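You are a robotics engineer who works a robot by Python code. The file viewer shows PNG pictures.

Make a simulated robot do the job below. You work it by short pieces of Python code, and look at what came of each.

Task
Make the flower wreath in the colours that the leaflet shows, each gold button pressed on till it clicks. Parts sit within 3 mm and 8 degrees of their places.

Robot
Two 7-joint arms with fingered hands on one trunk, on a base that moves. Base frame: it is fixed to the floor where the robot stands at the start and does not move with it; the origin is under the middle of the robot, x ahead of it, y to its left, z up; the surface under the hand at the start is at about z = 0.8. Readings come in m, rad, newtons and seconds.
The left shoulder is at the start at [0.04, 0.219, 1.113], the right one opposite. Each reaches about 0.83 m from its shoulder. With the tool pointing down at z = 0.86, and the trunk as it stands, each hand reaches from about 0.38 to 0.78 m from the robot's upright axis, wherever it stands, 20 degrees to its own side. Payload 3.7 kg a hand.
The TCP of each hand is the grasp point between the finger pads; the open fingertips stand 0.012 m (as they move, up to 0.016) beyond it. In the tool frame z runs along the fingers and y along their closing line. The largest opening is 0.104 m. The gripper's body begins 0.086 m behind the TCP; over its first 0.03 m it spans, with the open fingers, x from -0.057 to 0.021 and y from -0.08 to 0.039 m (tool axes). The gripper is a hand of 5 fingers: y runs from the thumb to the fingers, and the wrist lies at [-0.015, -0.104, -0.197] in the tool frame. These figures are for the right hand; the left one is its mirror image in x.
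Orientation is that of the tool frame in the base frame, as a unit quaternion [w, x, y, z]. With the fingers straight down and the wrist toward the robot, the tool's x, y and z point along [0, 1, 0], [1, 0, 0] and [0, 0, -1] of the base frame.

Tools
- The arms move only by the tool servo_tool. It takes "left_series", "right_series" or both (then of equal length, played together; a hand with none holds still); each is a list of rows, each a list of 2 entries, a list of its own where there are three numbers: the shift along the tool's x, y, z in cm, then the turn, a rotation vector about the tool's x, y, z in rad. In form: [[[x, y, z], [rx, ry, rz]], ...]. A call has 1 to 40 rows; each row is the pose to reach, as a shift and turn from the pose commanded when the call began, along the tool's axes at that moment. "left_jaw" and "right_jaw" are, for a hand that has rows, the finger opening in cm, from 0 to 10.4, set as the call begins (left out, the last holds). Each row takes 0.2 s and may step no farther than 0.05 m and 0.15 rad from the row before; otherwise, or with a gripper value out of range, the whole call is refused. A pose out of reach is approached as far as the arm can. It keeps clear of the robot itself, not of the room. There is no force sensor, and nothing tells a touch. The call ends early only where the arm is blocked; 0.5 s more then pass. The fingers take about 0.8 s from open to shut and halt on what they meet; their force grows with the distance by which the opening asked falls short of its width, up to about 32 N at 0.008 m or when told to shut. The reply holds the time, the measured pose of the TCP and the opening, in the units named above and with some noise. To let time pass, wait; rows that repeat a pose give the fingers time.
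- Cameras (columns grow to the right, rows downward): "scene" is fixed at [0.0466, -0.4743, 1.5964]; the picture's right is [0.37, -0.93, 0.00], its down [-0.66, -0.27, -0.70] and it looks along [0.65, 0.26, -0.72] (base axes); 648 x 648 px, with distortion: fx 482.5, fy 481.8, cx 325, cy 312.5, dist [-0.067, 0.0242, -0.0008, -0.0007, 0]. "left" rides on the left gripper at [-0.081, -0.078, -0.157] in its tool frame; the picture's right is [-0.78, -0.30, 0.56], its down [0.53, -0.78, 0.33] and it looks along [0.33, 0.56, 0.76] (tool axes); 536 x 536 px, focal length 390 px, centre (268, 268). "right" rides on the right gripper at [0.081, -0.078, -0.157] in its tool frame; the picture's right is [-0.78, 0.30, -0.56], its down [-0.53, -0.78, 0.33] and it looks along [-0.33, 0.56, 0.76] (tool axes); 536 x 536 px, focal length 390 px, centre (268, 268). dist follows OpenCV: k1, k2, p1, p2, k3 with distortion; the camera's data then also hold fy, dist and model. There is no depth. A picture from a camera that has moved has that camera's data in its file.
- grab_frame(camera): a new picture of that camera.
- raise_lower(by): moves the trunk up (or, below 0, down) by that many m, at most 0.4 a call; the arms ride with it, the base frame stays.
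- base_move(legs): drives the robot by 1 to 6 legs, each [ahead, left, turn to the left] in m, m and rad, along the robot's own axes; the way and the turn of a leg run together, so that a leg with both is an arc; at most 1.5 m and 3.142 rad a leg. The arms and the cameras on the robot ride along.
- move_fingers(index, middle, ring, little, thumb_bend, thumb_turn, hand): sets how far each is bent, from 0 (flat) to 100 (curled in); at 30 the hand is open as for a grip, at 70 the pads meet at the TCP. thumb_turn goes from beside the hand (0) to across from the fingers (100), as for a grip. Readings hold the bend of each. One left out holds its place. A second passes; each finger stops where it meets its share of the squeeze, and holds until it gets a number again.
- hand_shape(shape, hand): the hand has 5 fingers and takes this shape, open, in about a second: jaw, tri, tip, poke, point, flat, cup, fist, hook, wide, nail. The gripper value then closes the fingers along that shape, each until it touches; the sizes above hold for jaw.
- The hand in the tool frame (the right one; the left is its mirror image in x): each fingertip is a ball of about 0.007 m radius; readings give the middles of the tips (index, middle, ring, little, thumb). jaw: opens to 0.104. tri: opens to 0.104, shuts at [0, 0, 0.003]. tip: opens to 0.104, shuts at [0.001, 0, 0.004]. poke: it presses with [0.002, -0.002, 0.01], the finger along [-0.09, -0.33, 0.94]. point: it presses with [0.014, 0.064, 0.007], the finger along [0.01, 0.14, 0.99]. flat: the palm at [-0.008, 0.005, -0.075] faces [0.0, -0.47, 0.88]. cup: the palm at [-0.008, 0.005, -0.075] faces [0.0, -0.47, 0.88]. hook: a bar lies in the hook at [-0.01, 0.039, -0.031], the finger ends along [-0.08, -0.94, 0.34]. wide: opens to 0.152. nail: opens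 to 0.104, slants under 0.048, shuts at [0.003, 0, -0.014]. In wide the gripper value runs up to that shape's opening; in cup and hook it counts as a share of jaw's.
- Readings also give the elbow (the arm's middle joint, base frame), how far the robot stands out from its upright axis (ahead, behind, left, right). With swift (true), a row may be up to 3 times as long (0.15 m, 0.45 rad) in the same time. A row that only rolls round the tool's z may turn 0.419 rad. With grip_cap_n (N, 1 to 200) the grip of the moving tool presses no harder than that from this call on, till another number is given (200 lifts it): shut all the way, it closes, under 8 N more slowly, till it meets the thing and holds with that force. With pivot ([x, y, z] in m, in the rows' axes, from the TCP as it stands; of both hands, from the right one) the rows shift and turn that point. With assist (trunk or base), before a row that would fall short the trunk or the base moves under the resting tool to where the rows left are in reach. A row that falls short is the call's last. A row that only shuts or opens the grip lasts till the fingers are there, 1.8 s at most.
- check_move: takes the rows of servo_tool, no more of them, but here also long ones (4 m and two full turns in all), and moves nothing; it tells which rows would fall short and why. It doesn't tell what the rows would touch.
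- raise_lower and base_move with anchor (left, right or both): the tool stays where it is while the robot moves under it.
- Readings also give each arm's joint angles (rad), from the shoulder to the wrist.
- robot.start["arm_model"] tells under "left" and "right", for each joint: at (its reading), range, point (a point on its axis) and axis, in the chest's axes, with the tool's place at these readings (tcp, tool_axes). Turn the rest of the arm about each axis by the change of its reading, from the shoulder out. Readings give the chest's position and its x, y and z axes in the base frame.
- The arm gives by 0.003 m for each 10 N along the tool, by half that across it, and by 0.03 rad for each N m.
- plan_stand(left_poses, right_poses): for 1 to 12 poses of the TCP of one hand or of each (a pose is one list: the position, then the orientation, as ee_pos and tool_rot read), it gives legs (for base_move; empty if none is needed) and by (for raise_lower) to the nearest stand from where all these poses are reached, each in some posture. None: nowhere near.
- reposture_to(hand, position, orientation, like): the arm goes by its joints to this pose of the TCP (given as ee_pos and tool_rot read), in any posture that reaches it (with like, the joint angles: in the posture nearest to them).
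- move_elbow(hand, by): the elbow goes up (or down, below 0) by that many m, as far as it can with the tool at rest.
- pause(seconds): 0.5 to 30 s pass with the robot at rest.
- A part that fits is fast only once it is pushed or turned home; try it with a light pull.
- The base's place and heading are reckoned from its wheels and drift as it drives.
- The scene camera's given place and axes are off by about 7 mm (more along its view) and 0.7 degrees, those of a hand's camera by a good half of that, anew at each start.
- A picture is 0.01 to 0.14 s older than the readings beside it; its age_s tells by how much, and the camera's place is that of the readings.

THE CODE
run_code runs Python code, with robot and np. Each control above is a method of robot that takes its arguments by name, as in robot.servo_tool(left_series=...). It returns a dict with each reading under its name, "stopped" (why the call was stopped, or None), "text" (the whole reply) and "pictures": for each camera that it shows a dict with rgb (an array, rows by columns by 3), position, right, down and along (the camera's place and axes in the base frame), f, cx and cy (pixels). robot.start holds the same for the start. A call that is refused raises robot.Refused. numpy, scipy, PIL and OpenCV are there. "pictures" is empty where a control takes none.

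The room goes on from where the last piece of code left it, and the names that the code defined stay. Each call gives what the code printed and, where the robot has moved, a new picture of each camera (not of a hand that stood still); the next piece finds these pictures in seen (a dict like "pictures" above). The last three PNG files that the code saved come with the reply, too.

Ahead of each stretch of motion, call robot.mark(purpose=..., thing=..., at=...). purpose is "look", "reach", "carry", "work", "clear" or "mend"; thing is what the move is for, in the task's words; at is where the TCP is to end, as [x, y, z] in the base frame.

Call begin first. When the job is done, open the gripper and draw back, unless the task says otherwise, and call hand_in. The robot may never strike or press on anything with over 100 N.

Request:
begin()

```text
The code runs in /workdir/runs/start0.
time_s: 0.0
left_ee_pos: [0.5791, 0.1085, 1.0777]
left_tool_rot: [-0.001, 0.707, 0.707, -0.001]
left_gripper_width: 0.1038
left_shape: jaw
left_bend: [30.0, 30.0, 30.0, 30.0, 30.0, 97.0]
left_fingertips: [[-0.0067, 0.0578, 0.0025], [0.0109, 0.0585, 0.0041], [0.0284, 0.0599, 0.0001], [0.0428, 0.0571, -0.019], [0.0004, -0.059, 0.002]]
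left_joint angles: [1.688, 0.473, -1.208, 1.504, 1.098, -1.634, 0.93]
left_elbow: [0.3305, 0.3498, 1.1553]
right_ee_pos: [0.3911, -0.2988, 1.0985]
right_tool_rot: [-0.002, 0.707, 0.707, 0.0]
right_gripper_width: 0.1036
right_shape: jaw
right_bend: [30.0, 30.0, 30.0, 30.0, 30.0, 97.0]
right_fingertips: [[0.0055, 0.0583, 0.0032], [-0.0114, 0.0589, 0.0035], [-0.0282, 0.0592, 0.0], [-0.0431, 0.0579, -0.0184], [-0.0006, -0.0592, 0.0021]]
right_joint angles: [0.124, 2.22, 0.239, 2.173, -1.264, 0.974, -2.384]
right_elbow: [0.0349, -0.4672, 1.3107]
trunk travel left (down, up): [-0.35, 0.121]
robot x, y, heading: [-0.002, 0.0023, -0.002]
stands out: [0.656, 0.374, 0.422, 0.55]
chest position: [0.0023, -0.0007, 1.1118]
chest axes: [[1.0, 0.0, -0.0014], [0.0, 1.0, 0.0009], [0.0014, -0.0009, 1.0]]
at 0 s; pictures: scene, right, left
```

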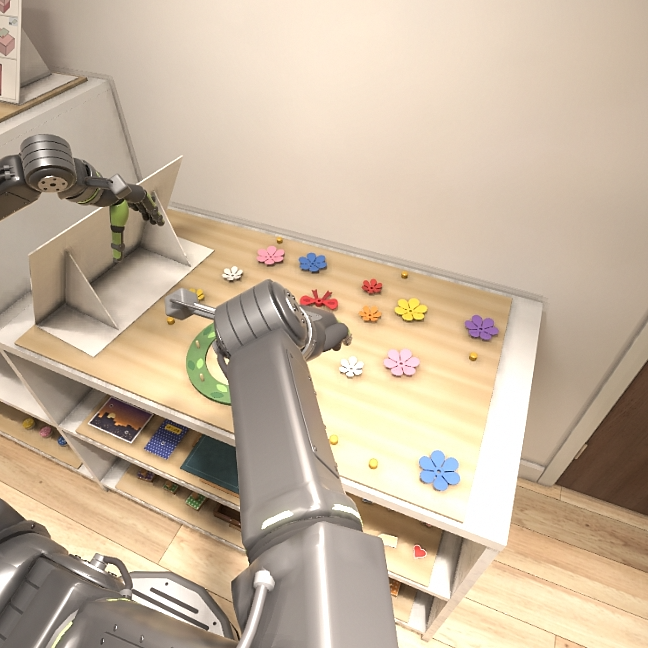

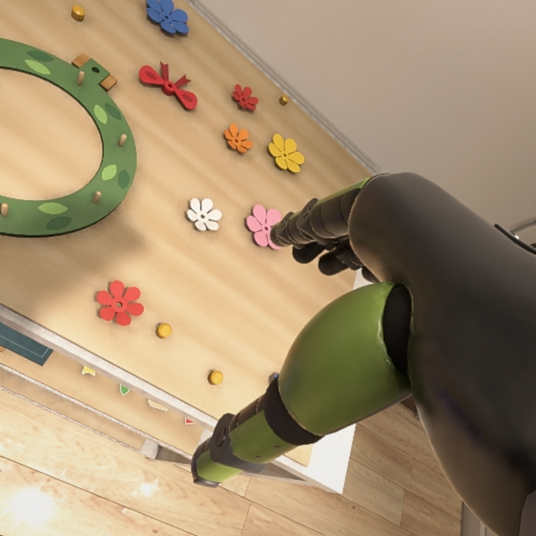

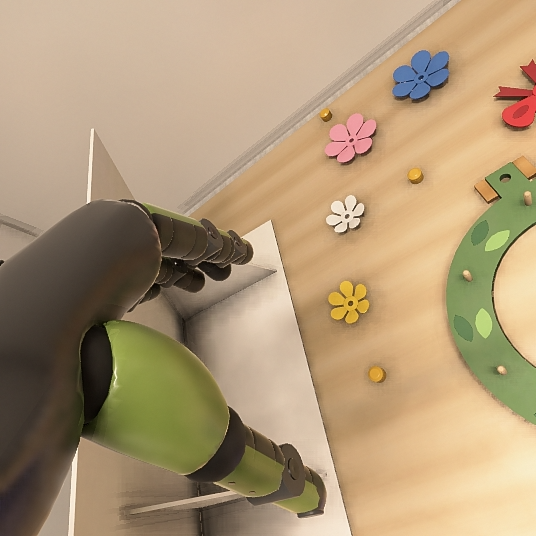

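```python
import cv2, os, json
from PIL import Image
print(os.getcwd())
print(robot.start.keys())
for k,v in robot.start.items():
    if k not in ('pictures','text'): print(k, v)
P=robot.start['pictures']
for k,p in P.items():
    print(k,{a:(b if a!='rgb' else b.shape) for a,b in p.items()})
def up(p,name,box=None,s=2):
    im=p['rgb'] if isinstance(p,dict) else p
    if box: im=im[box[1]:box[3],box[0]:box[2]]
    im=cv2.resize(im,None,fx=s,fy=s,interpolation=cv2.INTER_CUBIC)
    Image.fromarray(im).save(name)
up(P['scene'],'s.png',(0,0,560,560),2.5)
up(P['left'],'l.png',None,2.5)
up(P['right'],'r.png',None,2.5)
```

```text
/workdir/runs/start0
dict_keys(['stopped', 'text', 'time_s', 'left_ee_pos', 'left_tool_rot', 'left_gripper_width', 'left_shape', 'left_bend', 'left_fingertips', 'left_joint angles', 'left_elbow', 'right_ee_pos', 'right_tool_rot', 'right_gripper_width', 'right_shape', 'right_bend', 'right_fingertips', 'right_joint angles', 'right_elbow', 'trunk travel left (down, up)', 'robot x, y, heading', 'stands out', 'chest position', 'chest axes', 'pictures', 'arm_model'])
stopped None
time_s 0.0
left_ee_pos [0.5791, 0.1085, 1.0777]
left_tool_rot [-0.001, 0.707, 0.707, -0.001]
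left_gripper_width 0.1038
left_shape jaw
left_bend [30.0, 30.0, 30.0, 30.0, 30.0, 97.0]
left_fingertips [[-0.0067, 0.0578, 0.0025], [0.0109, 0.0585, 0.0041], [0.0284, 0.0599, 0.0001], [0.0428, 0.0571, -0.019], [0.0004, -0.059, 0.002]]
left_joint angles [1.688, 0.473, -1.208, 1.504, 1.098, -1.634, 0.93]
left_elbow [0.3305, 0.3498, 1.1553]
right_ee_pos [0.3911, -0.2988, 1.0985]
right_tool_rot [-0.002, 0.707, 0.707, 0.0]
right_gripper_width 0.1036
right_shape jaw
right_bend [30.0, 30.0, 30.0, 30.0, 30.0, 97.0]
right_fingertips [[0.0055, 0.0583, 0.0032], [-0.0114, 0.0589, 0.0035], [-0.0282, 0.0592, 0.0], [-0.0431, 0.0579, -0.0184], [-0.0006, -0.0592, 0.0021]]
right_joint angles [0.124, 2.22, 0.239, 2.173, -1.264, 0.974, -2.384]
right_elbow [0.0349, -0.4672, 1.3107]
trunk travel left (down, up) [-0.35, 0.121]
robot x, y, heading [-0.002, 0.0023, -0.002]
stands out [0.656, 0.374, 0.422, 0.55]
chest position [0.0023, -0.0007, 1.1118]
chest axes [[1.0, 0.0, -0.0014], [0.0, 1.0, 0.0009], [0.0014, -0.0009, 1.0]]
arm_model {'left': {'at': [1.68861, 0.47333, -1.20724, 1.50447, 1.09816, -1.6338, 0.92956], 'range': [[-1.15192, 2.96706], [-0.40143, 2.56563], [-2.56563, 2.56563], [0.03491, 2.51327], [-2.86234, 2.86234], [-2.00713, 2.00713], [-3.00197, 3.00197]], 'point': [[0.0384, 0.1516, 0.0005], [0.0384, 0.2201, 0.0004], [0.1225, 0.2635, 0.0105], [0.3263, 0.3481, 0.042], [0.3846, 0.2834, 0.082], [0.4719, 0.1242, 0.1638], [0.505, 0.1242, 0.1199]], 'axis': [[0.0, -1.0, 0.0009], [-0.1189, 0.0009, 0.9929], [-0.8838, -0.4559, -0.1054], [0.2721, -0.3174, -0.9084], [-0.4384, 0.7995, -0.4106], [-0.6389, -0.5986, -0.4833], [-0.6034, 0.0001, 0.7975]], 'slides': [False, False, False, False, False, False, False], 'tcp': [0.5767, 0.1092, -0.0333], 'tool_axes': [[-0.0003, 1.0, -0.0003], [1.0, 0.0003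, 0.0019], [0.0019, -0.0003, -1.0]]}, 'right': {'at': [0.12322, 2.21988, 0.23894, 2.17293, -1.26379, 0.97337, -2.3836], 'range': [[-1.15192, 2.96706], [-0.40143, 2.56563], [-2.56563, 2.56563], [0.03491, 2.51327], [-2.86234, 2.86234], [-2.00713, 2.00713], [-3.00197, 3.00197]], 'point': [[0.0384, -0.1496, 0.0008], [0.0384, -0.2181, 0.0008], [0.0313, -0.2939, 0.058], [0.0334, -0.4678, 0.1975], [0.1194, -0.426, 0.2027], [0.2822, -0.3127, 0.1855], [0.3154, -0.3126, 0.1416]], 'axis': [[0.0, -1.0, 0.0009], [-0.9923, -0.0001, -0.1243], [-0.0751, -0.7961, 0.6005], [-0.331, 0.5879, 0.7381], [0.8177, 0.5691, -0.0866], [-0.5489, 0.7257, -0.4148], [0.6032, 0.0004, -0.7976]], 'slides': [False, False, False, False, False, False, False], 'tcp': [0.387, -0.2976, -0.0116], 'tool_axes': [[-0.0009, 1.0, -0.0001], [1.0, 0.0009, 0.0018], [0.0018, -0.0001, -1.0]]}}
scene {'position': array([ 0.0466, -0.4743,  1.5964]), 'right': array([ 0.373 , -0.9278,  0.    ]), 'down': array([-0.6638, -0.2668, -0.6987]), 'along': array([ 0.6483,  0.2606, -0.7154]), 'f': 482.5, 'cx': 325.0, 'cy': 312.5, 'fy': 481.8, 'dist': array([-0.067 ,  0.0242, -0.0008, -0.0007,  0.    ]), 'model': 'radial', 'age_s': 0.06, 'rgb': (648, 648, 3)}
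right {'position': array([ 0.3118, -0.2185,  1.2558]), 'right': array([ 0.2982, -0.7766,  0.5551]), 'down': array([-0.7767, -0.5354, -0.3317]), 'along': array([ 0.5547, -0.3322, -0.7628]), 'f': 390.5, 'cx': 268.0, 'cy': 268.0, 'age_s': 0.024, 'rgb': (536, 536, 3)}
left {'position': array([0.5029, 0.0248, 1.2355]), 'right': array([-0.2974, -0.7752, -0.5573]), 'down': array([-0.7763,  0.5362, -0.3314]), 'along': array([ 0.5558,  0.334 , -0.7613]), 'f': 390.5, 'cx': 268.0, 'cy': 268.0, 'age_s': 0.046, 'rgb': (536, 536, 3)}
at 0 s; pictures: s.png, l.png, r.png
```

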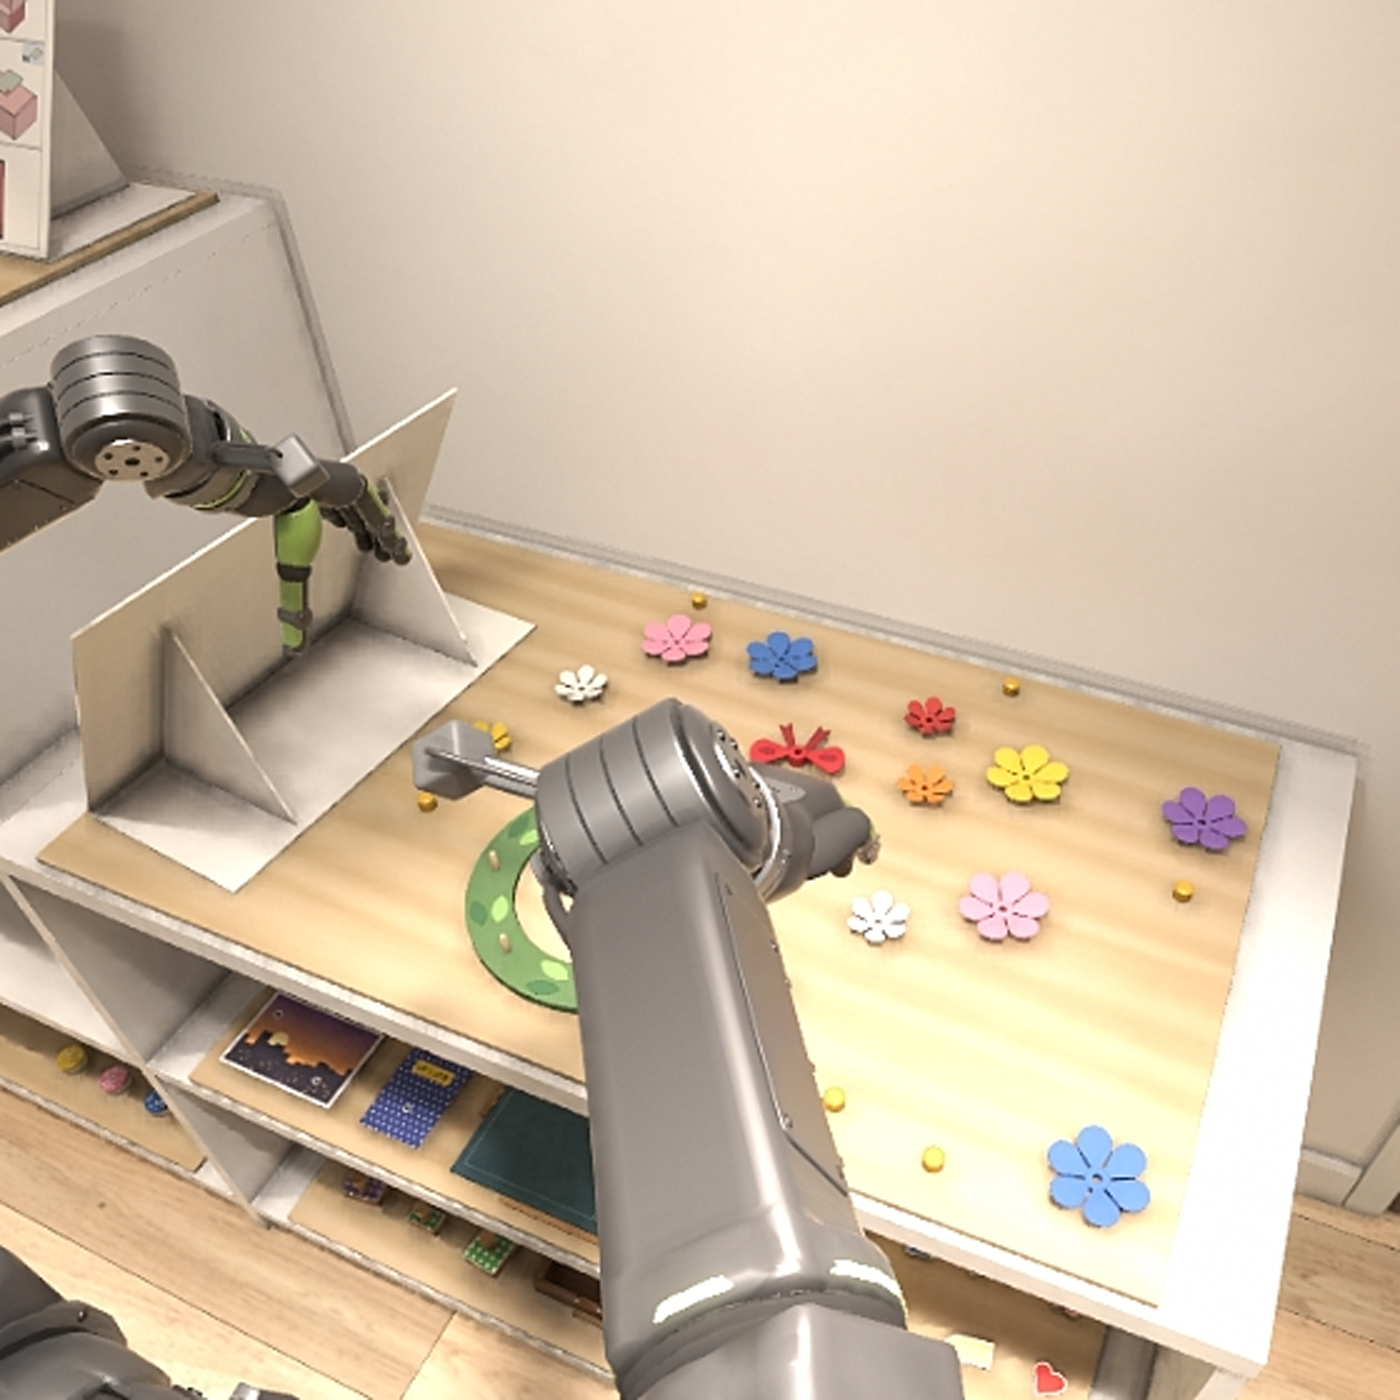

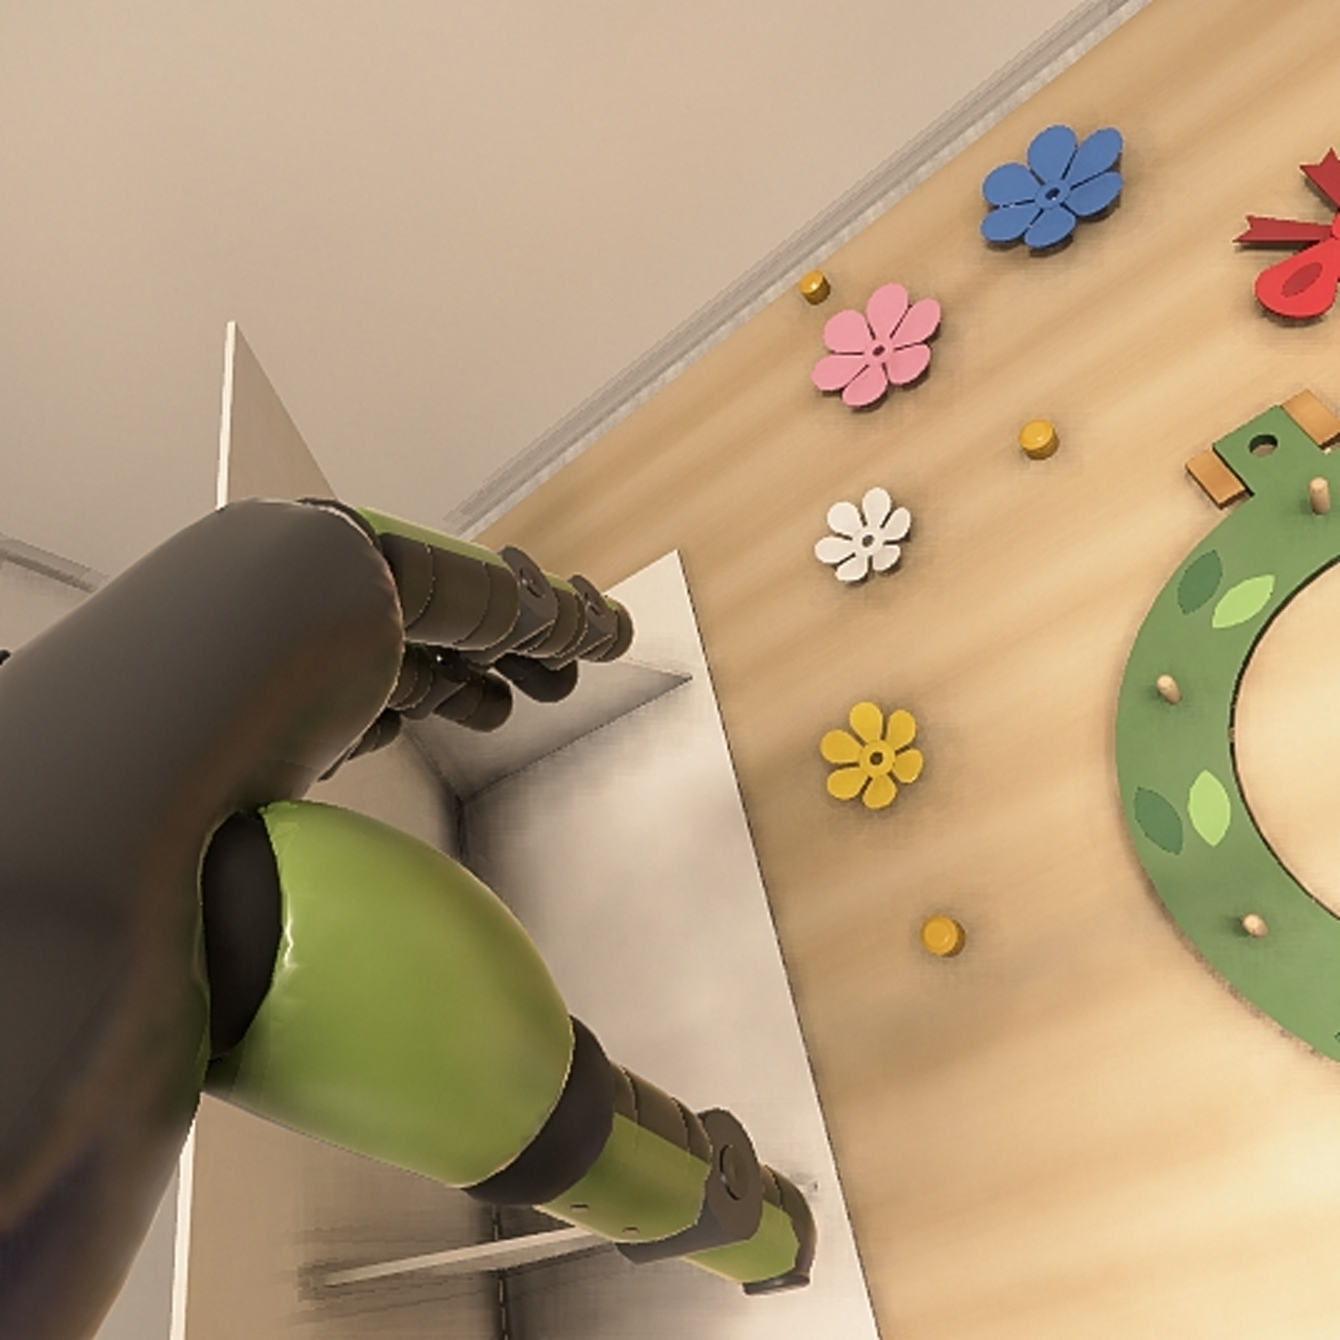

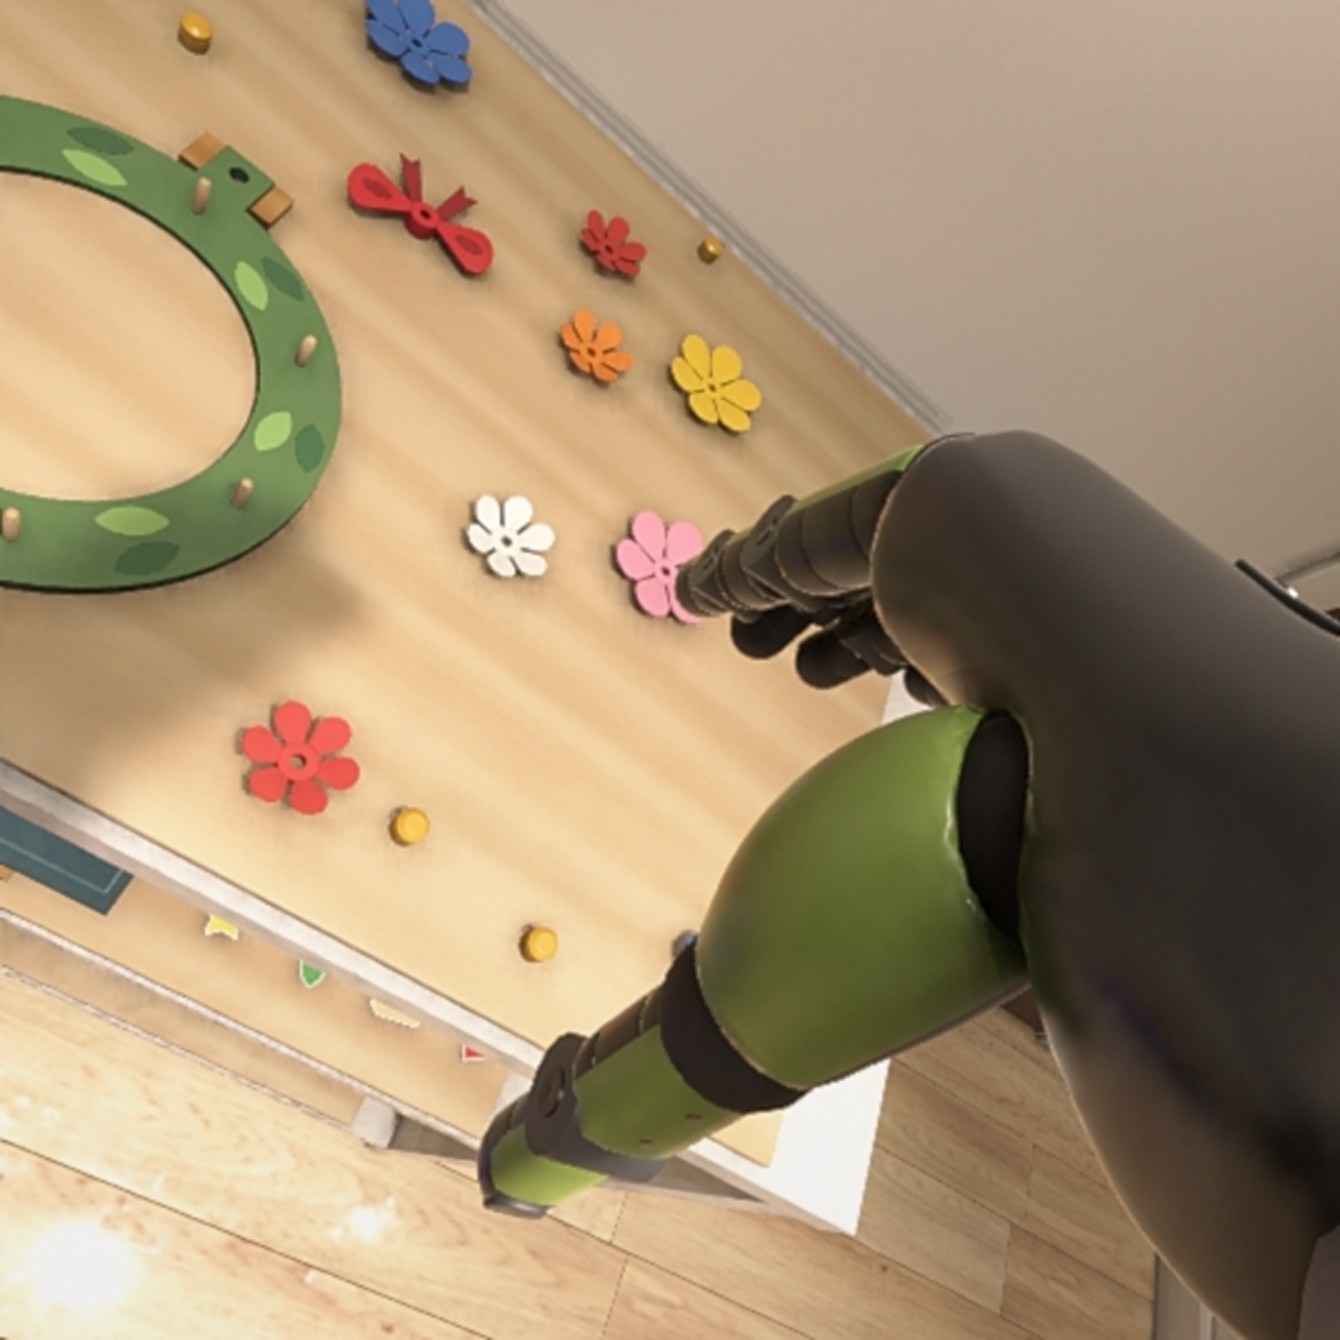

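```python
from scipy.spatial.transform import Rotation as Rot
from scipy.optimize import least_squares
np.set_printoptions(precision=4,suppress=True,linewidth=160)
def camR(p):
    R=np.array([p['right'],p['down'],p['along']],float).T
    U,S,V=np.linalg.svd(R); return U@V
def ray(p,u,v):
    K=np.array([[p['f'],0,p['cx']],[0,p.get('fy',p['f']),p['cy']],[0,0,1.]])
    d=np.array(p.get('dist',np.zeros(5)),float)
    n=cv2.undistortPoints(np.array([[[u,v]]],float),K,d)[0,0]
    r=camR(p)@np.array([n[0],n[1],1]); return np.array(p['position'],float),r/np.linalg.norm(r)
def onz(p,u,v,z):
    o,r=ray(p,u,v); return o+r*(z-o[2])/r[2]
def proj(p,X):
    X=np.atleast_2d(np.array(X,float))
    K=np.array([[p['f'],0,p['cx']],[0,p.get('fy',p['f']),p['cy']],[0,0,1.]])
    d=np.array(p.get('dist',np.zeros(5)),float)
    Xc=(X-np.array(p['position']))@camR(p)
    return cv2.projectPoints(Xc,np.zeros(3),np.zeros(3),K,d)[0][:,0]
def tri(obs):
    A=np.zeros((3,3));b=np.zeros(3);rs=[]
    for p,u,v in obs:
        o,r=ray(p,u,v);M=np.eye(3)-np.outer(r,r);A+=M;b+=M@o;rs.append((o,M))
    X=np.linalg.solve(A,b)
    return X,[round(float(np.linalg.norm(M@(X-o))),4) for o,M in rs]
S0,L0,R0=P['scene'],P['left'],P['right']
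k=2.5
def q(p,u,v): return (p,(u+.5)/k-.5,(v+.5)/k-.5)
print('blue1',tri([q(S0,782,656),q(L0,1051,194),q(R0,418,42)]))
print('pink1',tri([q(S0,676,639),q(L0,878,350)]))
print('white1',tri([q(S0,582,684),q(L0,868,540)]))
print('bow',tri([q(S0,797,753),q(R0,425,216)]))
print('redS',tri([q(S0,930,716),q(R0,610,248)]))
print('orangeS',tri([q(S0,925,784),q(R0,592,351)]))
print('yellowB',tri([q(S0,1026,774),q(R0,712,388)]))
print('white2',tri([q(S0,878,917),q(R0,507,540)]))
print('pink2',tri([q(S0,1002,908),q(R0,665,571)]))
print('btn',tri([q(S0,834,1098),q(R0,410,826)]))
print('btn',tri([q(S0,933,1158),q(R0,539,943)]))
print('btn',tri([q(L0,1038,438),q(R0,195,32)]))
print('hole',tri([q(L0,1263,443),q(R0,238,175)]))
print('stand top far',tri([q(S0,456,390),q(L0,232,322)]))
print('stand base far',tri([q(S0,535,626),q(L0,678,551)]))
for n,(u,v) in dict(base_near=(234,890),base_near2=(90,810),mat_near=(38,860),tbl_r_near=(1265,1362),tbl_r_far=(1356,757),mat_r_far=(1280,745),tbl_l=(0,858)).items():
    print(n,onz(*q(S0,u,v),0.8))
print(onz(*q(S0,74,635),1.0),onz(*q(S0,456,390),1.0))
```

```text
blue1 (array([ 0.9122, -0.0906,  0.8232]), [0.0097, 0.0031, 0.0071])
pink1 (array([0.906 , 0.0219, 0.8111]), [0.0062, 0.0062])
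white1 (array([0.8111, 0.0808, 0.8033]), [0.0037, 0.0037])
bow (array([ 0.7904, -0.1574,  0.8197]), [0.0088, 0.0088])
redS (array([ 0.8864, -0.2562,  0.8168]), [0.0075, 0.0075])
orangeS (array([ 0.8039, -0.28  ,  0.8094]), [0.0065, 0.0065])
yellowB (array([ 0.8469, -0.3634,  0.8135]), [0.0064, 0.0064])
white2 (array([ 0.6501, -0.2917,  0.7973]), [0.0046, 0.0046])
pink2 (array([ 0.6941, -0.386 ,  0.8042]), [0.0059, 0.0059])
btn (array([ 0.4792, -0.3189,  0.79  ]), [0.0025, 0.0025])
btn (array([ 0.4566, -0.4033,  0.7967]), [0.0022, 0.0022])
btn (array([ 0.786 , -0.0136,  0.834 ]), [0.0, 0.0])
hole (array([ 0.7198, -0.077 ,  0.8366]), [0.0003, 0.0003])
stand top far (array([0.847 , 0.1945, 1.0888]), [0.0086, 0.0086])
stand base far (array([0.8935, 0.1865, 0.7894]), [0.0067, 0.0067])
base_near [0.4617 0.2292 0.8   ]
base_near2 [0.486  0.4199 0.8   ]
mat_near [0.4213 0.4176 0.8   ]
tbl_r_near [ 0.395 -0.645  0.8  ]
tbl_r_far [ 0.9924 -0.6529  0.8   ]
mat_r_far [ 0.9817 -0.5822  0.8   ]
tbl_l [0.4098 0.452  0.8   ]
[0.5185 0.3562 1.    ] [0.9741 0.295  1.    ]
at 0 s; pictures: none, as the robot has not moved
```

```python
def onplane(p,u,v,X0,n):
    o,r=ray(p,u,v); n=np.array(n,float); return o+r*((np.array(X0)-o)@n)/(r@n)
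print('cab top back corner',onplane(*q(S0,278,192),[1.0,0,0],[1,0,0]))
print('cab back edge low',onplane(*q(S0,350,450),[1.0,0,0],[1,0,0]))
print('board near top',onplane(*q(S0,74,635),[0.486,0.42,0.8],[0.995,-0.1,0]))
print('board far top',onplane(*q(S0,456,390),[0.8935,0.1865,0.8],[0.995,-0.1,0]))
print('board far top L',onplane(*q(L0,232,322),[0.8935,0.1865,0.8],[0.995,-0.1,0]))
for uv in [(0,820),(40,790),(78,765)]: print(onz(*q(S0,*uv),0.8))
up(S0,'s.png',(0,0,240,480),4)
```

```text
cab top back corner [1.     0.4842 1.1678]
cab back edge low [1.     0.4895 0.8758]
board near top [0.4712 0.273  1.0598]
board far top [0.8981 0.2319 1.0489]
board far top L [0.8974 0.2251 1.0754]
[0.4442 0.4896 0.8   ]
[0.4875 0.4847 0.8   ]
[0.5268 0.4762 0.8   ]
at 0 s; pictures: s.png
```

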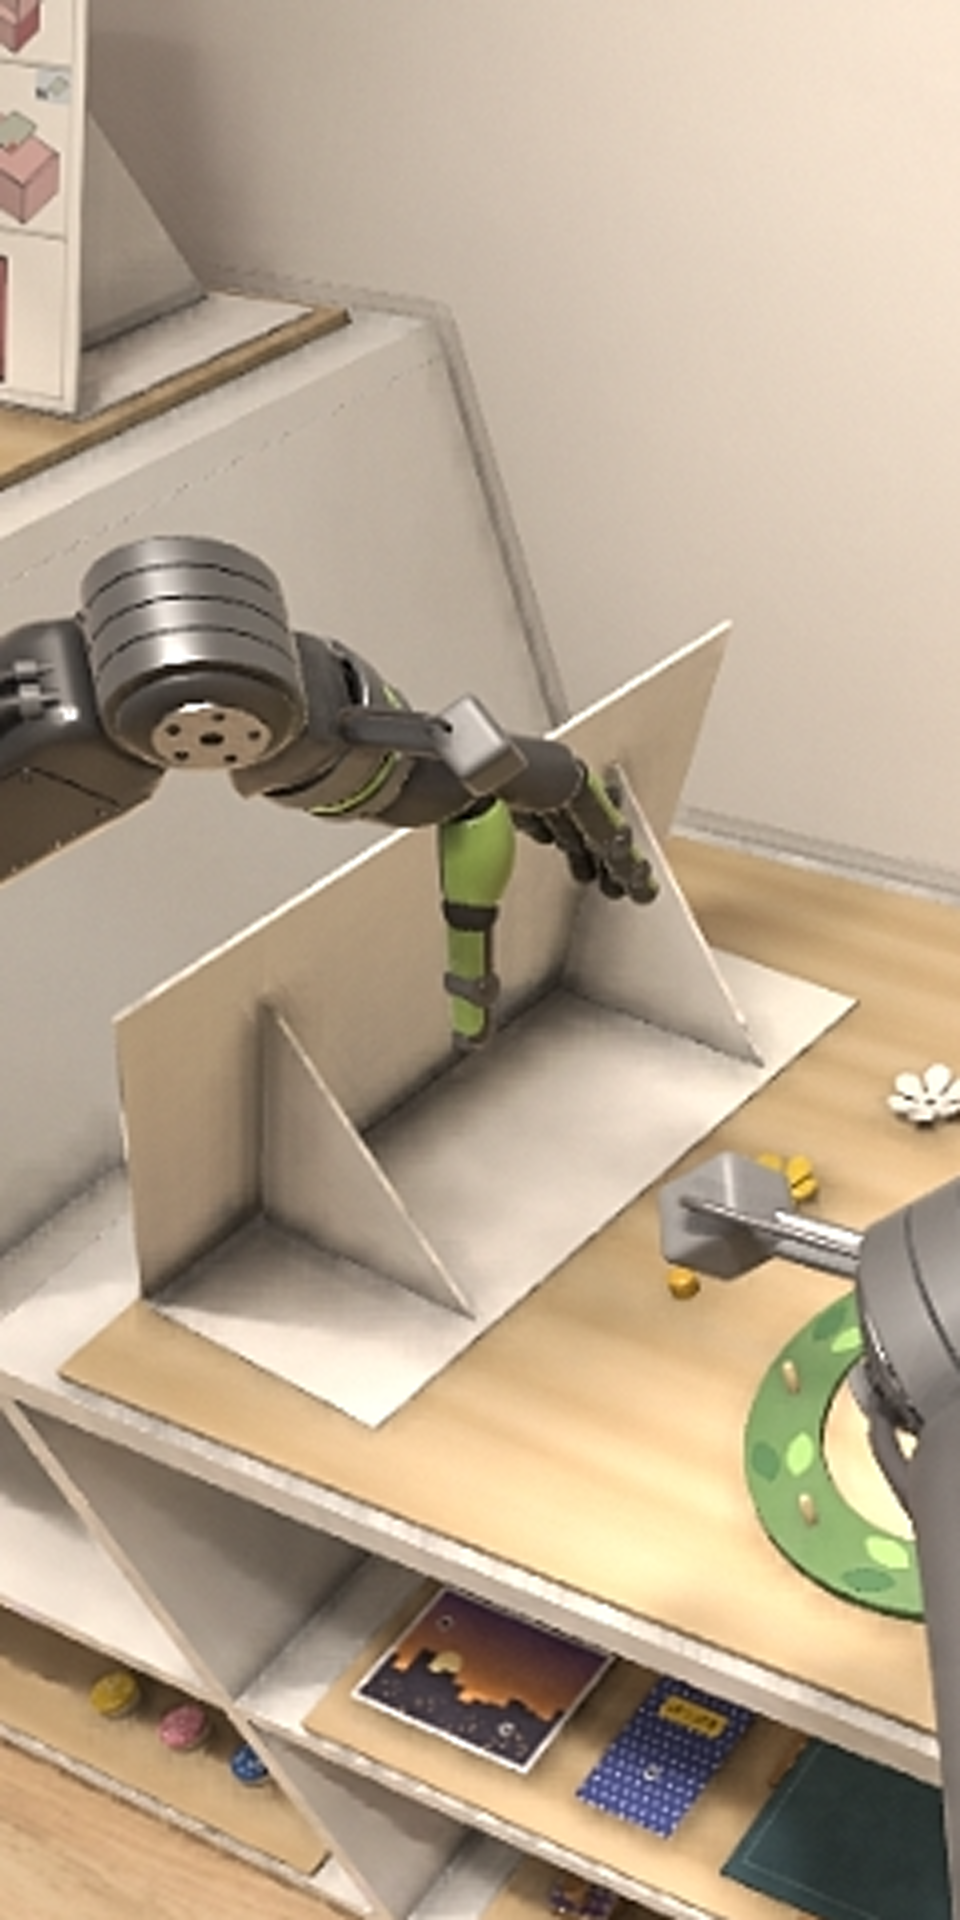

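```python
AM=robot.start['arm_model']
def fk(hand,qq,chest=None,pts=False):
    m=AM[hand]; R=np.eye(3); t=np.zeros(3); out=[]
    for i in range(7):
        a=np.array(m['axis'][i]);a=a/np.linalg.norm(a);p=np.array(m['point'][i])
        out.append(R@p+t)
        Ri=Rot.from_rotvec(a*(qq[i]-m['at'][i])).as_matrix()
        t=R@(p-Ri@p)+t; R=R@Ri
    pos=R@np.array(m['tcp'])+t; Rt=R@np.array(m['tool_axes']).T
    c=np.array([0.0023,-0.0007,1.1118]) if chest is None else np.array(chest)
    if pts: return pos+c,Rt,np.array(out)+c
    return pos+c,Rt
def ik(hand,pos,R,q0,chest=None,w=0.02):
    lo,hi=np.array(AM[hand]['range']).T
    def f(x):
        p,Rt=fk(hand,x,chest)
        return np.r_[(p-pos)*10,Rot.from_matrix(Rt@R.T).as_rotvec()*2,w*(x-q0)]
    r=least_squares(f,np.clip(q0,lo+.06,hi-.06),bounds=(lo+.05,hi-.05))
    return r.x,np.linalg.norm(r.fun[:3])/10,np.linalg.norm(r.fun[3:6])/2
def q2R(qq): return Rot.from_quat([qq[1],qq[2],qq[3],qq[0]]).as_matrix()
def R2q(R):
    x=Rot.from_matrix(R).as_quat(); return [float(x[3]),float(x[0]),float(x[1]),float(x[2])]
RD=np.array([[0,1,0],[1,0,0],[0,0,-1.]]).T
def Rz(a): return Rot.from_euler('z',a,degrees=True).as_matrix()
def Rx(a): return Rot.from_euler('x',a,degrees=True).as_matrix()
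def Ry(a): return Rot.from_euler('y',a,degrees=True).as_matrix()
CAMT={}
for h in ('left','right'):
    Rt=q2R(robot.start[h+'_tool_rot']);p=np.array(robot.start[h+'_ee_pos'])
    CAMT[h]=(Rt.T@(P[h]['position']-p),Rt.T@camR(P[h]))
print(CAMT)
def vcam(h,pos,R):
    c,Rc=CAMT[h];M=R@Rc
    return dict(position=pos+R@c,right=M[:,0],down=M[:,1],along=M[:,2],f=390.5,cx=268.,cy=268.)
# hand mask of the left camera
mask=np.zeros((536,536),np.uint8)
cv2.fillPoly(mask,[np.array([[0,255],[90,190],[150,195],[260,225],[262,280],[200,310],[250,400],[340,470],[335,536],[0,536]])],1)
A=np.array([0.486,0.42,0.8]);Bv=np.array([0.428,-0.043,0]);Cv=np.array([0.4712,0.273,1.06])-A
g=np.array([A+a*Bv+b*Cv for a in np.linspace(0,1,9) for b in np.linspace(0,1,7)])
nrm=np.cross(Cv,Bv);nrm/=np.linalg.norm(nrm);print(nrm)
handpts=np.array([[x,y,z] for x in(-0.024,0.058) for y in(-0.068,0,0.074) for z in(-0.129,-0.06,0.012)]+[[-0.081,-0.078,-0.157],[0.015,-0.104,-0.197]])
def clear(X):
    d1=np.linalg.norm(np.maximum(np.c_[0.38-X[:,0],0.485-X[:,1],X[:,2]-1.19],0),axis=1)
    d2=np.min(np.linalg.norm(X[:,None]-g[None],axis=2),axis=1)
    d3=np.linalg.norm(np.maximum(np.c_[0.66-X[:,0],0.5-X[:,1],X[:,2]-1.5],0),axis=1)
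    return np.minimum(np.minimum(d1,d2),d3)
rng=np.random.default_rng(0);res=[]
for it in range(60000):
    R=Rz(rng.uniform(-100,20))@Ry(rng.uniform(-40,50))@Rx(rng.uniform(-50,40))@RD
    cp=np.array([rng.uniform(.35,.7),rng.uniform(.35,.52),rng.uniform(1.15,1.42)])
    pos=cp-R@CAMT['left'][0]
    M=R@CAMT['left'][1];Xc=(g-cp)@M
    if Xc[:,2].min()<0.05: continue
    uv=Xc[:,:2]/Xc[:,2:]*390.5+268
    ok=(uv>3).all(1)&(uv<532).all(1)
    if ok.mean()<0.95: continue
    ui=np.clip(uv,0,535).astype(int);ok&=mask[ui[:,1],ui[:,0]]==0
    if ok.mean()<0.95: continue
    if cp[1]>0.485:
        tt=(cp[1]-0.485)/(cp[1]-g[:,1]);ok&=(cp[2]+tt*(g[:,2]-cp[2]))>1.175
    if ok.mean()<0.95: continue
    if clear(pos+handpts@R.T).min()<0.06: continue
    area=cv2.contourArea(cv2.convexHull(uv.astype(np.float32)))
    res.append((area,pos,R,cp,ok.mean()))
res.sort(key=lambda a:-a[0]);print(len(res))
q0=np.array(robot.start['left_joint angles'])
for a,pos,R,cp,o in res[:25]:
    qq,e1,e2=ik('left',pos,R,q0);_,_,pts=fk('left',qq,pts=True)
    arm=np.array([pts[3]+(pts[5]-pts[3])*t for t in np.linspace(0,1,8)])
    print(int(a),round(o,2),pos,cp,Rot.from_matrix(R@RD.T).as_euler('ZYX',degrees=True).round(0),round(e1,3),pts[3],pts[5],clear(arm).min().round(3))
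```

```text
{'left': (array([-0.0837, -0.0766, -0.1576]), array([[-0.7752,  0.5362,  0.334 ],
       [-0.2959, -0.7754,  0.5579],
       [ 0.5581,  0.3337,  0.7597]])), 'right': (array([ 0.0807, -0.0797, -0.1568]), array([[-0.775 , -0.5363, -0.3344],
       [ 0.2966, -0.7758,  0.5569],
       [-0.5581,  0.3324,  0.7603]]))}
[0.0869 0.8651 0.494 ]
11
43168 0.97 [0.5518 0.4313 1.2541] [0.4636 0.37   1.4159] [-46.  22.   8.] 0.017 [0.2775 0.3269 1.2949] [0.4963 0.4251 1.4641] 0.18
42910 1.0 [0.5495 0.4304 1.2706] [0.4475 0.3517 1.4159] [-45.  25.  18.] 0.008 [0.2755 0.3151 1.3038] [0.4924 0.4015 1.4817] 0.194
42531 0.95 [0.54   0.41   1.2421] [0.4051 0.3543 1.3702] [-55.  22.  25.] 0.0 [0.2622 0.4065 1.2423] [0.4665 0.3929 1.4527] 0.145
41851 0.95 [0.4832 0.4698 1.2813] [0.3764 0.3747 1.4128] [-53.  41.  25.] 0.0 [0.2219 0.3925 1.3077] [0.4522 0.3945 1.4896] 0.212
40729 0.98 [0.5085 0.4563 1.2741] [0.3704 0.4053 1.4008] [-54.  18.  25.] 0.0 [0.2379 0.4194 1.2609] [0.4277 0.451  1.4826] 0.166
39399 0.95 [0.5238 0.4388 1.2627] [0.4045 0.3857 1.4064] [-57.  23.  18.] 0.0 [0.2584 0.3686 1.2893] [0.473  0.4291 1.4802] 0.189
39277 0.98 [0.5029 0.4331 1.2468] [0.3723 0.3579 1.3693] [-59.  38.  30.] 0.0 [0.2305 0.4272 1.2598] [0.4439 0.367  1.4522] 0.167
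38693 0.97 [0.504  0.4516 1.2951] [0.3784 0.3699 1.4187] [-66.  49.  28.] 0.0 [0.2309 0.3811 1.3089] [0.4583 0.3585 1.4932] 0.215
36333 1.0 [0.5022 0.4181 1.2733] [0.3736 0.3982 1.4175] [-38.  -5.   4.] 0.0 [0.2369 0.4403 1.2293] [0.408  0.4926 1.4621] 0.144
36046 0.98 [0.4946 0.4367 1.3017] [0.3581 0.3561 1.4139] [-47.  24.  32.] 0.0 [0.2262 0.4181 1.2768] [0.4103 0.3914 1.5039] 0.188
35853 0.98 [0.4877 0.434  1.2785] [0.3532 0.3559 1.3949] [-45.  20.  29.] 0.0 [0.2224 0.4391 1.2526] [0.4013 0.402  1.4824] 0.171
at 0 s; pictures: none, as the robot has not moved
```

```python
from scipy.spatial.transform import Slerp
from scipy.interpolate import PchipInterpolator
CMD={h:[np.array(robot.start[h+'_ee_pos']),RD.copy()] for h in('left','right')}
LOG=[]   # every picture with its readings
LAST={'r':robot.start}
def keep(r,tag=''):
    LAST['r']=r
    for c,p in (r.get('pictures') or {}).items():
        p['cam']=c;p['tag']=tag;p['rd']={k:v for k,v in r.items() if k not in('pictures','text','arm_model')};LOG.append(p)
    return r
keep(robot.start,'start')
def path(h,wps,v=0.04,w=0.12,n=None,ease=True,start=None):
    """poses along a smooth path through the waypoints [(pos,R),..]; v m and w rad a row at most"""
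    s0=start or CMD[h]
    ps=[s0[0]]+[np.array(a,float) for a,b in wps];Rs=[s0[1]]
    for a,b in wps: Rs.append(Rs[-1] if b is None else b)
    d=[max(np.linalg.norm(ps[i+1]-ps[i])/v,Rot.from_matrix(Rs[i+1]@Rs[i].T).magnitude()/w,1e-3) for i in range(len(wps))]
    s=np.r_[0,np.cumsum(d)]
    f=PchipInterpolator(s,np.array(ps));sl=Slerp(s,Rot.from_matrix(np.array(Rs)))
    def mk(n):
        t=np.arange(1,n+1)/n
        if ease and n>3:
            sp=np.minimum(1,np.minimum(np.arange(1,n+1)/2.,np.arange(n,0,-1)/3.));t=np.cumsum(sp)/sp.sum()
        t=np.clip(t*s[-1],0,s[-1])
        return [(f(x),sl(x).as_matrix()) for x in t]
    if n: return mk(n)
    n=max(1,int(np.ceil(s[-1]-1e-6)))
    while True:
        o=mk(n);pp=[tuple(s0)]+o
        if all(np.linalg.norm(pp[i+1][0]-pp[i][0])<=min(v*1.2,0.049) and Rot.from_matrix(pp[i+1][1]@pp[i][1].T).magnitude()<=min(w*1.2,0.148) for i in range(n)): return o
        n+=1
def rows(h,poses):
    p0,R0=CMD[h]
    return [[(R0.T@(p-p0)*100).round(4).tolist(),Rot.from_matrix(R0.T@R).as_rotvec().round(6).tolist()] for p,R in poses]
def state(r,h):
    p=np.array(r[h+'_ee_pos']);R=q2R(r[h+'_tool_rot'])
    return f"{h}: pos {p} err(mm) {((p-CMD[h][0])*1000).round(1)} rot err(deg) {np.degrees(Rot.from_matrix(R@CMD[h][1].T).as_rotvec()).round(2)} w {r[h+'_gripper_width']} q {r[h+'_joint angles']} elbow {r[h+'_elbow']}"
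def run(left=None,right=None,tag='',**kw):
    if left and right:
        n=max(len(left),len(right));left=left+[left[-1]]*(n-len(left));right=right+[right[-1]]*(n-len(right))
    a={}
    if left:a['left_series']=rows('left',left)
    if right:a['right_series']=rows('right',right)
    r=keep(robot.servo_tool(**a,**kw),tag)
    for h,o in(('left',left),('right',right)):
        if o: CMD[h]=[np.array(o[-1][0]),np.array(o[-1][1])];print(state(r,h))
    print('t',r['time_s'],'stopped',r['stopped'],'chest',r['chest position'])
    if r['stopped']: print(r['text'])
    return r
def check(h,poses):
    r=robot.check_move(**{h+'_series':rows(h,poses)});print(r['text']);return r
def E(y,p=0,r=0): return Rz(y)@Ry(p)@Rx(r)@RD
pl=path('left',[([0.565,0.17,1.18],E(-15,6,7)),([0.54,0.41,1.245],E(-52,22,22))])
print(len(pl));check('left',pl)
```

```text
11
every row is in reach
left fingertips at the last pose, as now bent (base frame): [[0.568, 0.366, 1.219], [0.582, 0.374, 1.224], [0.597, 0.379, 1.233], [0.606, 0.378, 1.255], [0.506, 0.454, 1.266]]
at 0 s; pictures: scene
```

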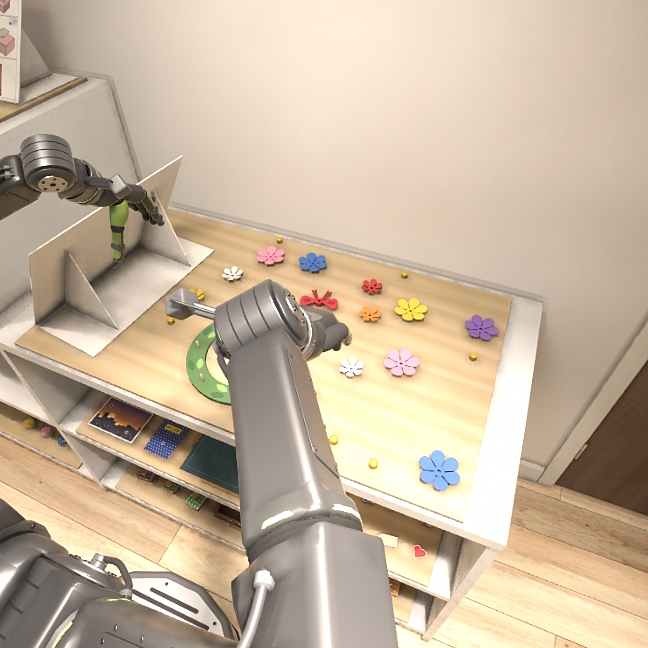

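```python
def grab(c,n=1,tag=''):
    out=[]
    for i in range(n):
        r=robot.grab_frame(camera=c);out.append(r)
    ps=[r['pictures'][c] for r in out]
    p=dict(ps[0]);p['rgb']=np.mean([x['rgb'].astype(np.float32) for x in ps],0).round().astype(np.uint8)
    for k_ in('position','right','down','along'): p[k_]=np.mean([x[k_] for x in ps],0)
    p['cam']=c;p['tag']=tag;p['rd']={k:v for k,v in out[0].items() if k not in('pictures','text')};p['all']=[{k:v for k,v in r.items() if k not in('pictures','text')} for r in out]
    p['pstd']=np.std([x['position'] for x in ps],0)
    LOG.append(p);return p
L0a=grab('left',6,'start');R0a=grab('right',6,'start');S0a=grab('scene',4,'start')
print(L0a['rd'].keys());print(L0a['position'],L0a['pstd'],R0a['position'],R0a['pstd'])
for a in L0a['all']: print(a.get('left_ee_pos'),a.get('right_ee_pos'),a.get('time_s'))
robot.mark(purpose='look',thing='leaflet',at=[0.54,0.41,1.245])
r=run(left=pl,tag='leaflet1')
up(r['pictures']['left'],'l.png',None,2.5)
```

```text
dict_keys(['stopped', 'taken'])
[0.5029 0.0248 1.2355] [0. 0. 0.] [ 0.3118 -0.2185  1.2558] [0. 0. 0.]
None None None
None None None
None None None
None None None
None None None
None None None
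left: pos [0.5401 0.4107 1.2439] err(mm) [ 0.1  0.7 -1.1] rot err(deg) [0.23 0.07 0.03] w 0.1036 q [2.1, 0.632, -1.164, 0.738, 1.306, -1.944, -1.018] elbow [0.2654, 0.3931, 1.2531]
t 3.3 stopped None chest [0.0017, 0.0004, 1.1126]
Traceback (most recent call last):
  File "code6", line 17, in <module>
    up(r['pictures']['left'],'l.png',None,2.5)
       ~~~~~~~~~~~~~^^^^^^^^
KeyError: 'left'
at 3 s; pictures: scene, left
```

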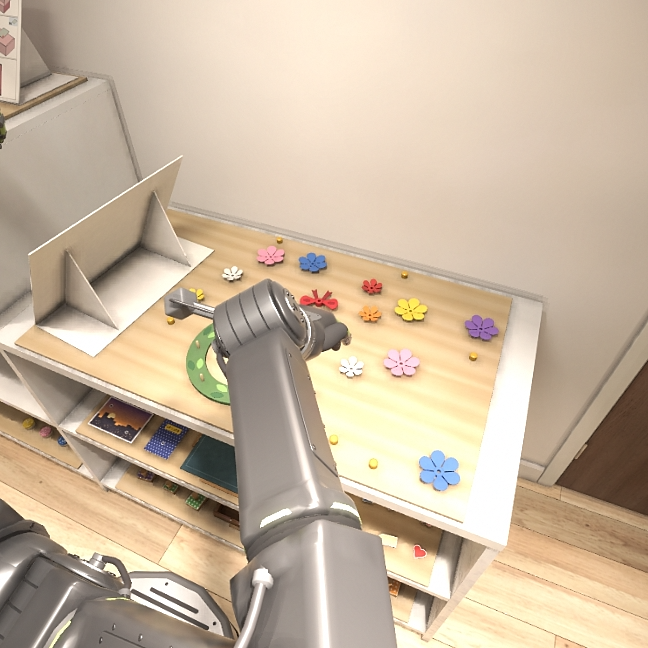

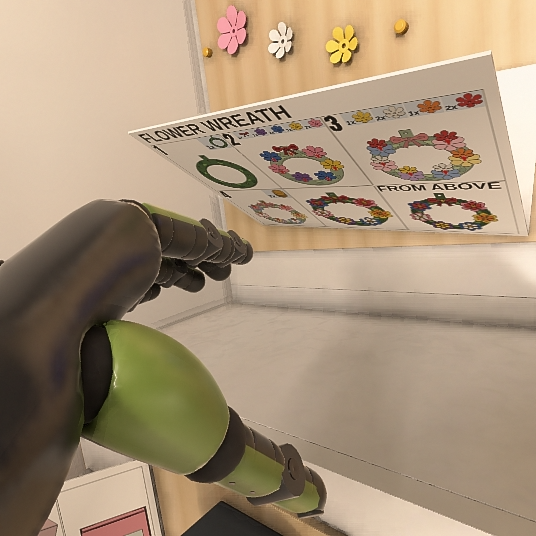

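```python
L1=grab('left',8,'leaflet1')
up(L1,'l.png',(120,30,536,250),4)
src=np.float32([[129,131],[491,52],[529,236],[247,232]])
def rectify(p,src,W=1500,H=1050,name='r.png'):
    Hm=cv2.getPerspectiveTransform(np.float32(src),np.float32([[0,0],[W,0],[W,H],[0,H]]))
    im=cv2.warpPerspective(p['rgb'],Hm,(W,H),flags=cv2.INTER_CUBIC);Image.fromarray(im).save(name)
print(proj(L1,[A+Cv+Bv,A+Cv,A,A+Bv]))
rectify(L1,[[129,131],[491,52],[529,236],[252,226]])
```

```text
[[140.2359 145.4658]
 [495.8895  66.7681]
 [532.0402 233.6849]
 [267.726  229.3668]]
at 3 s; pictures: l.png, r.png
```

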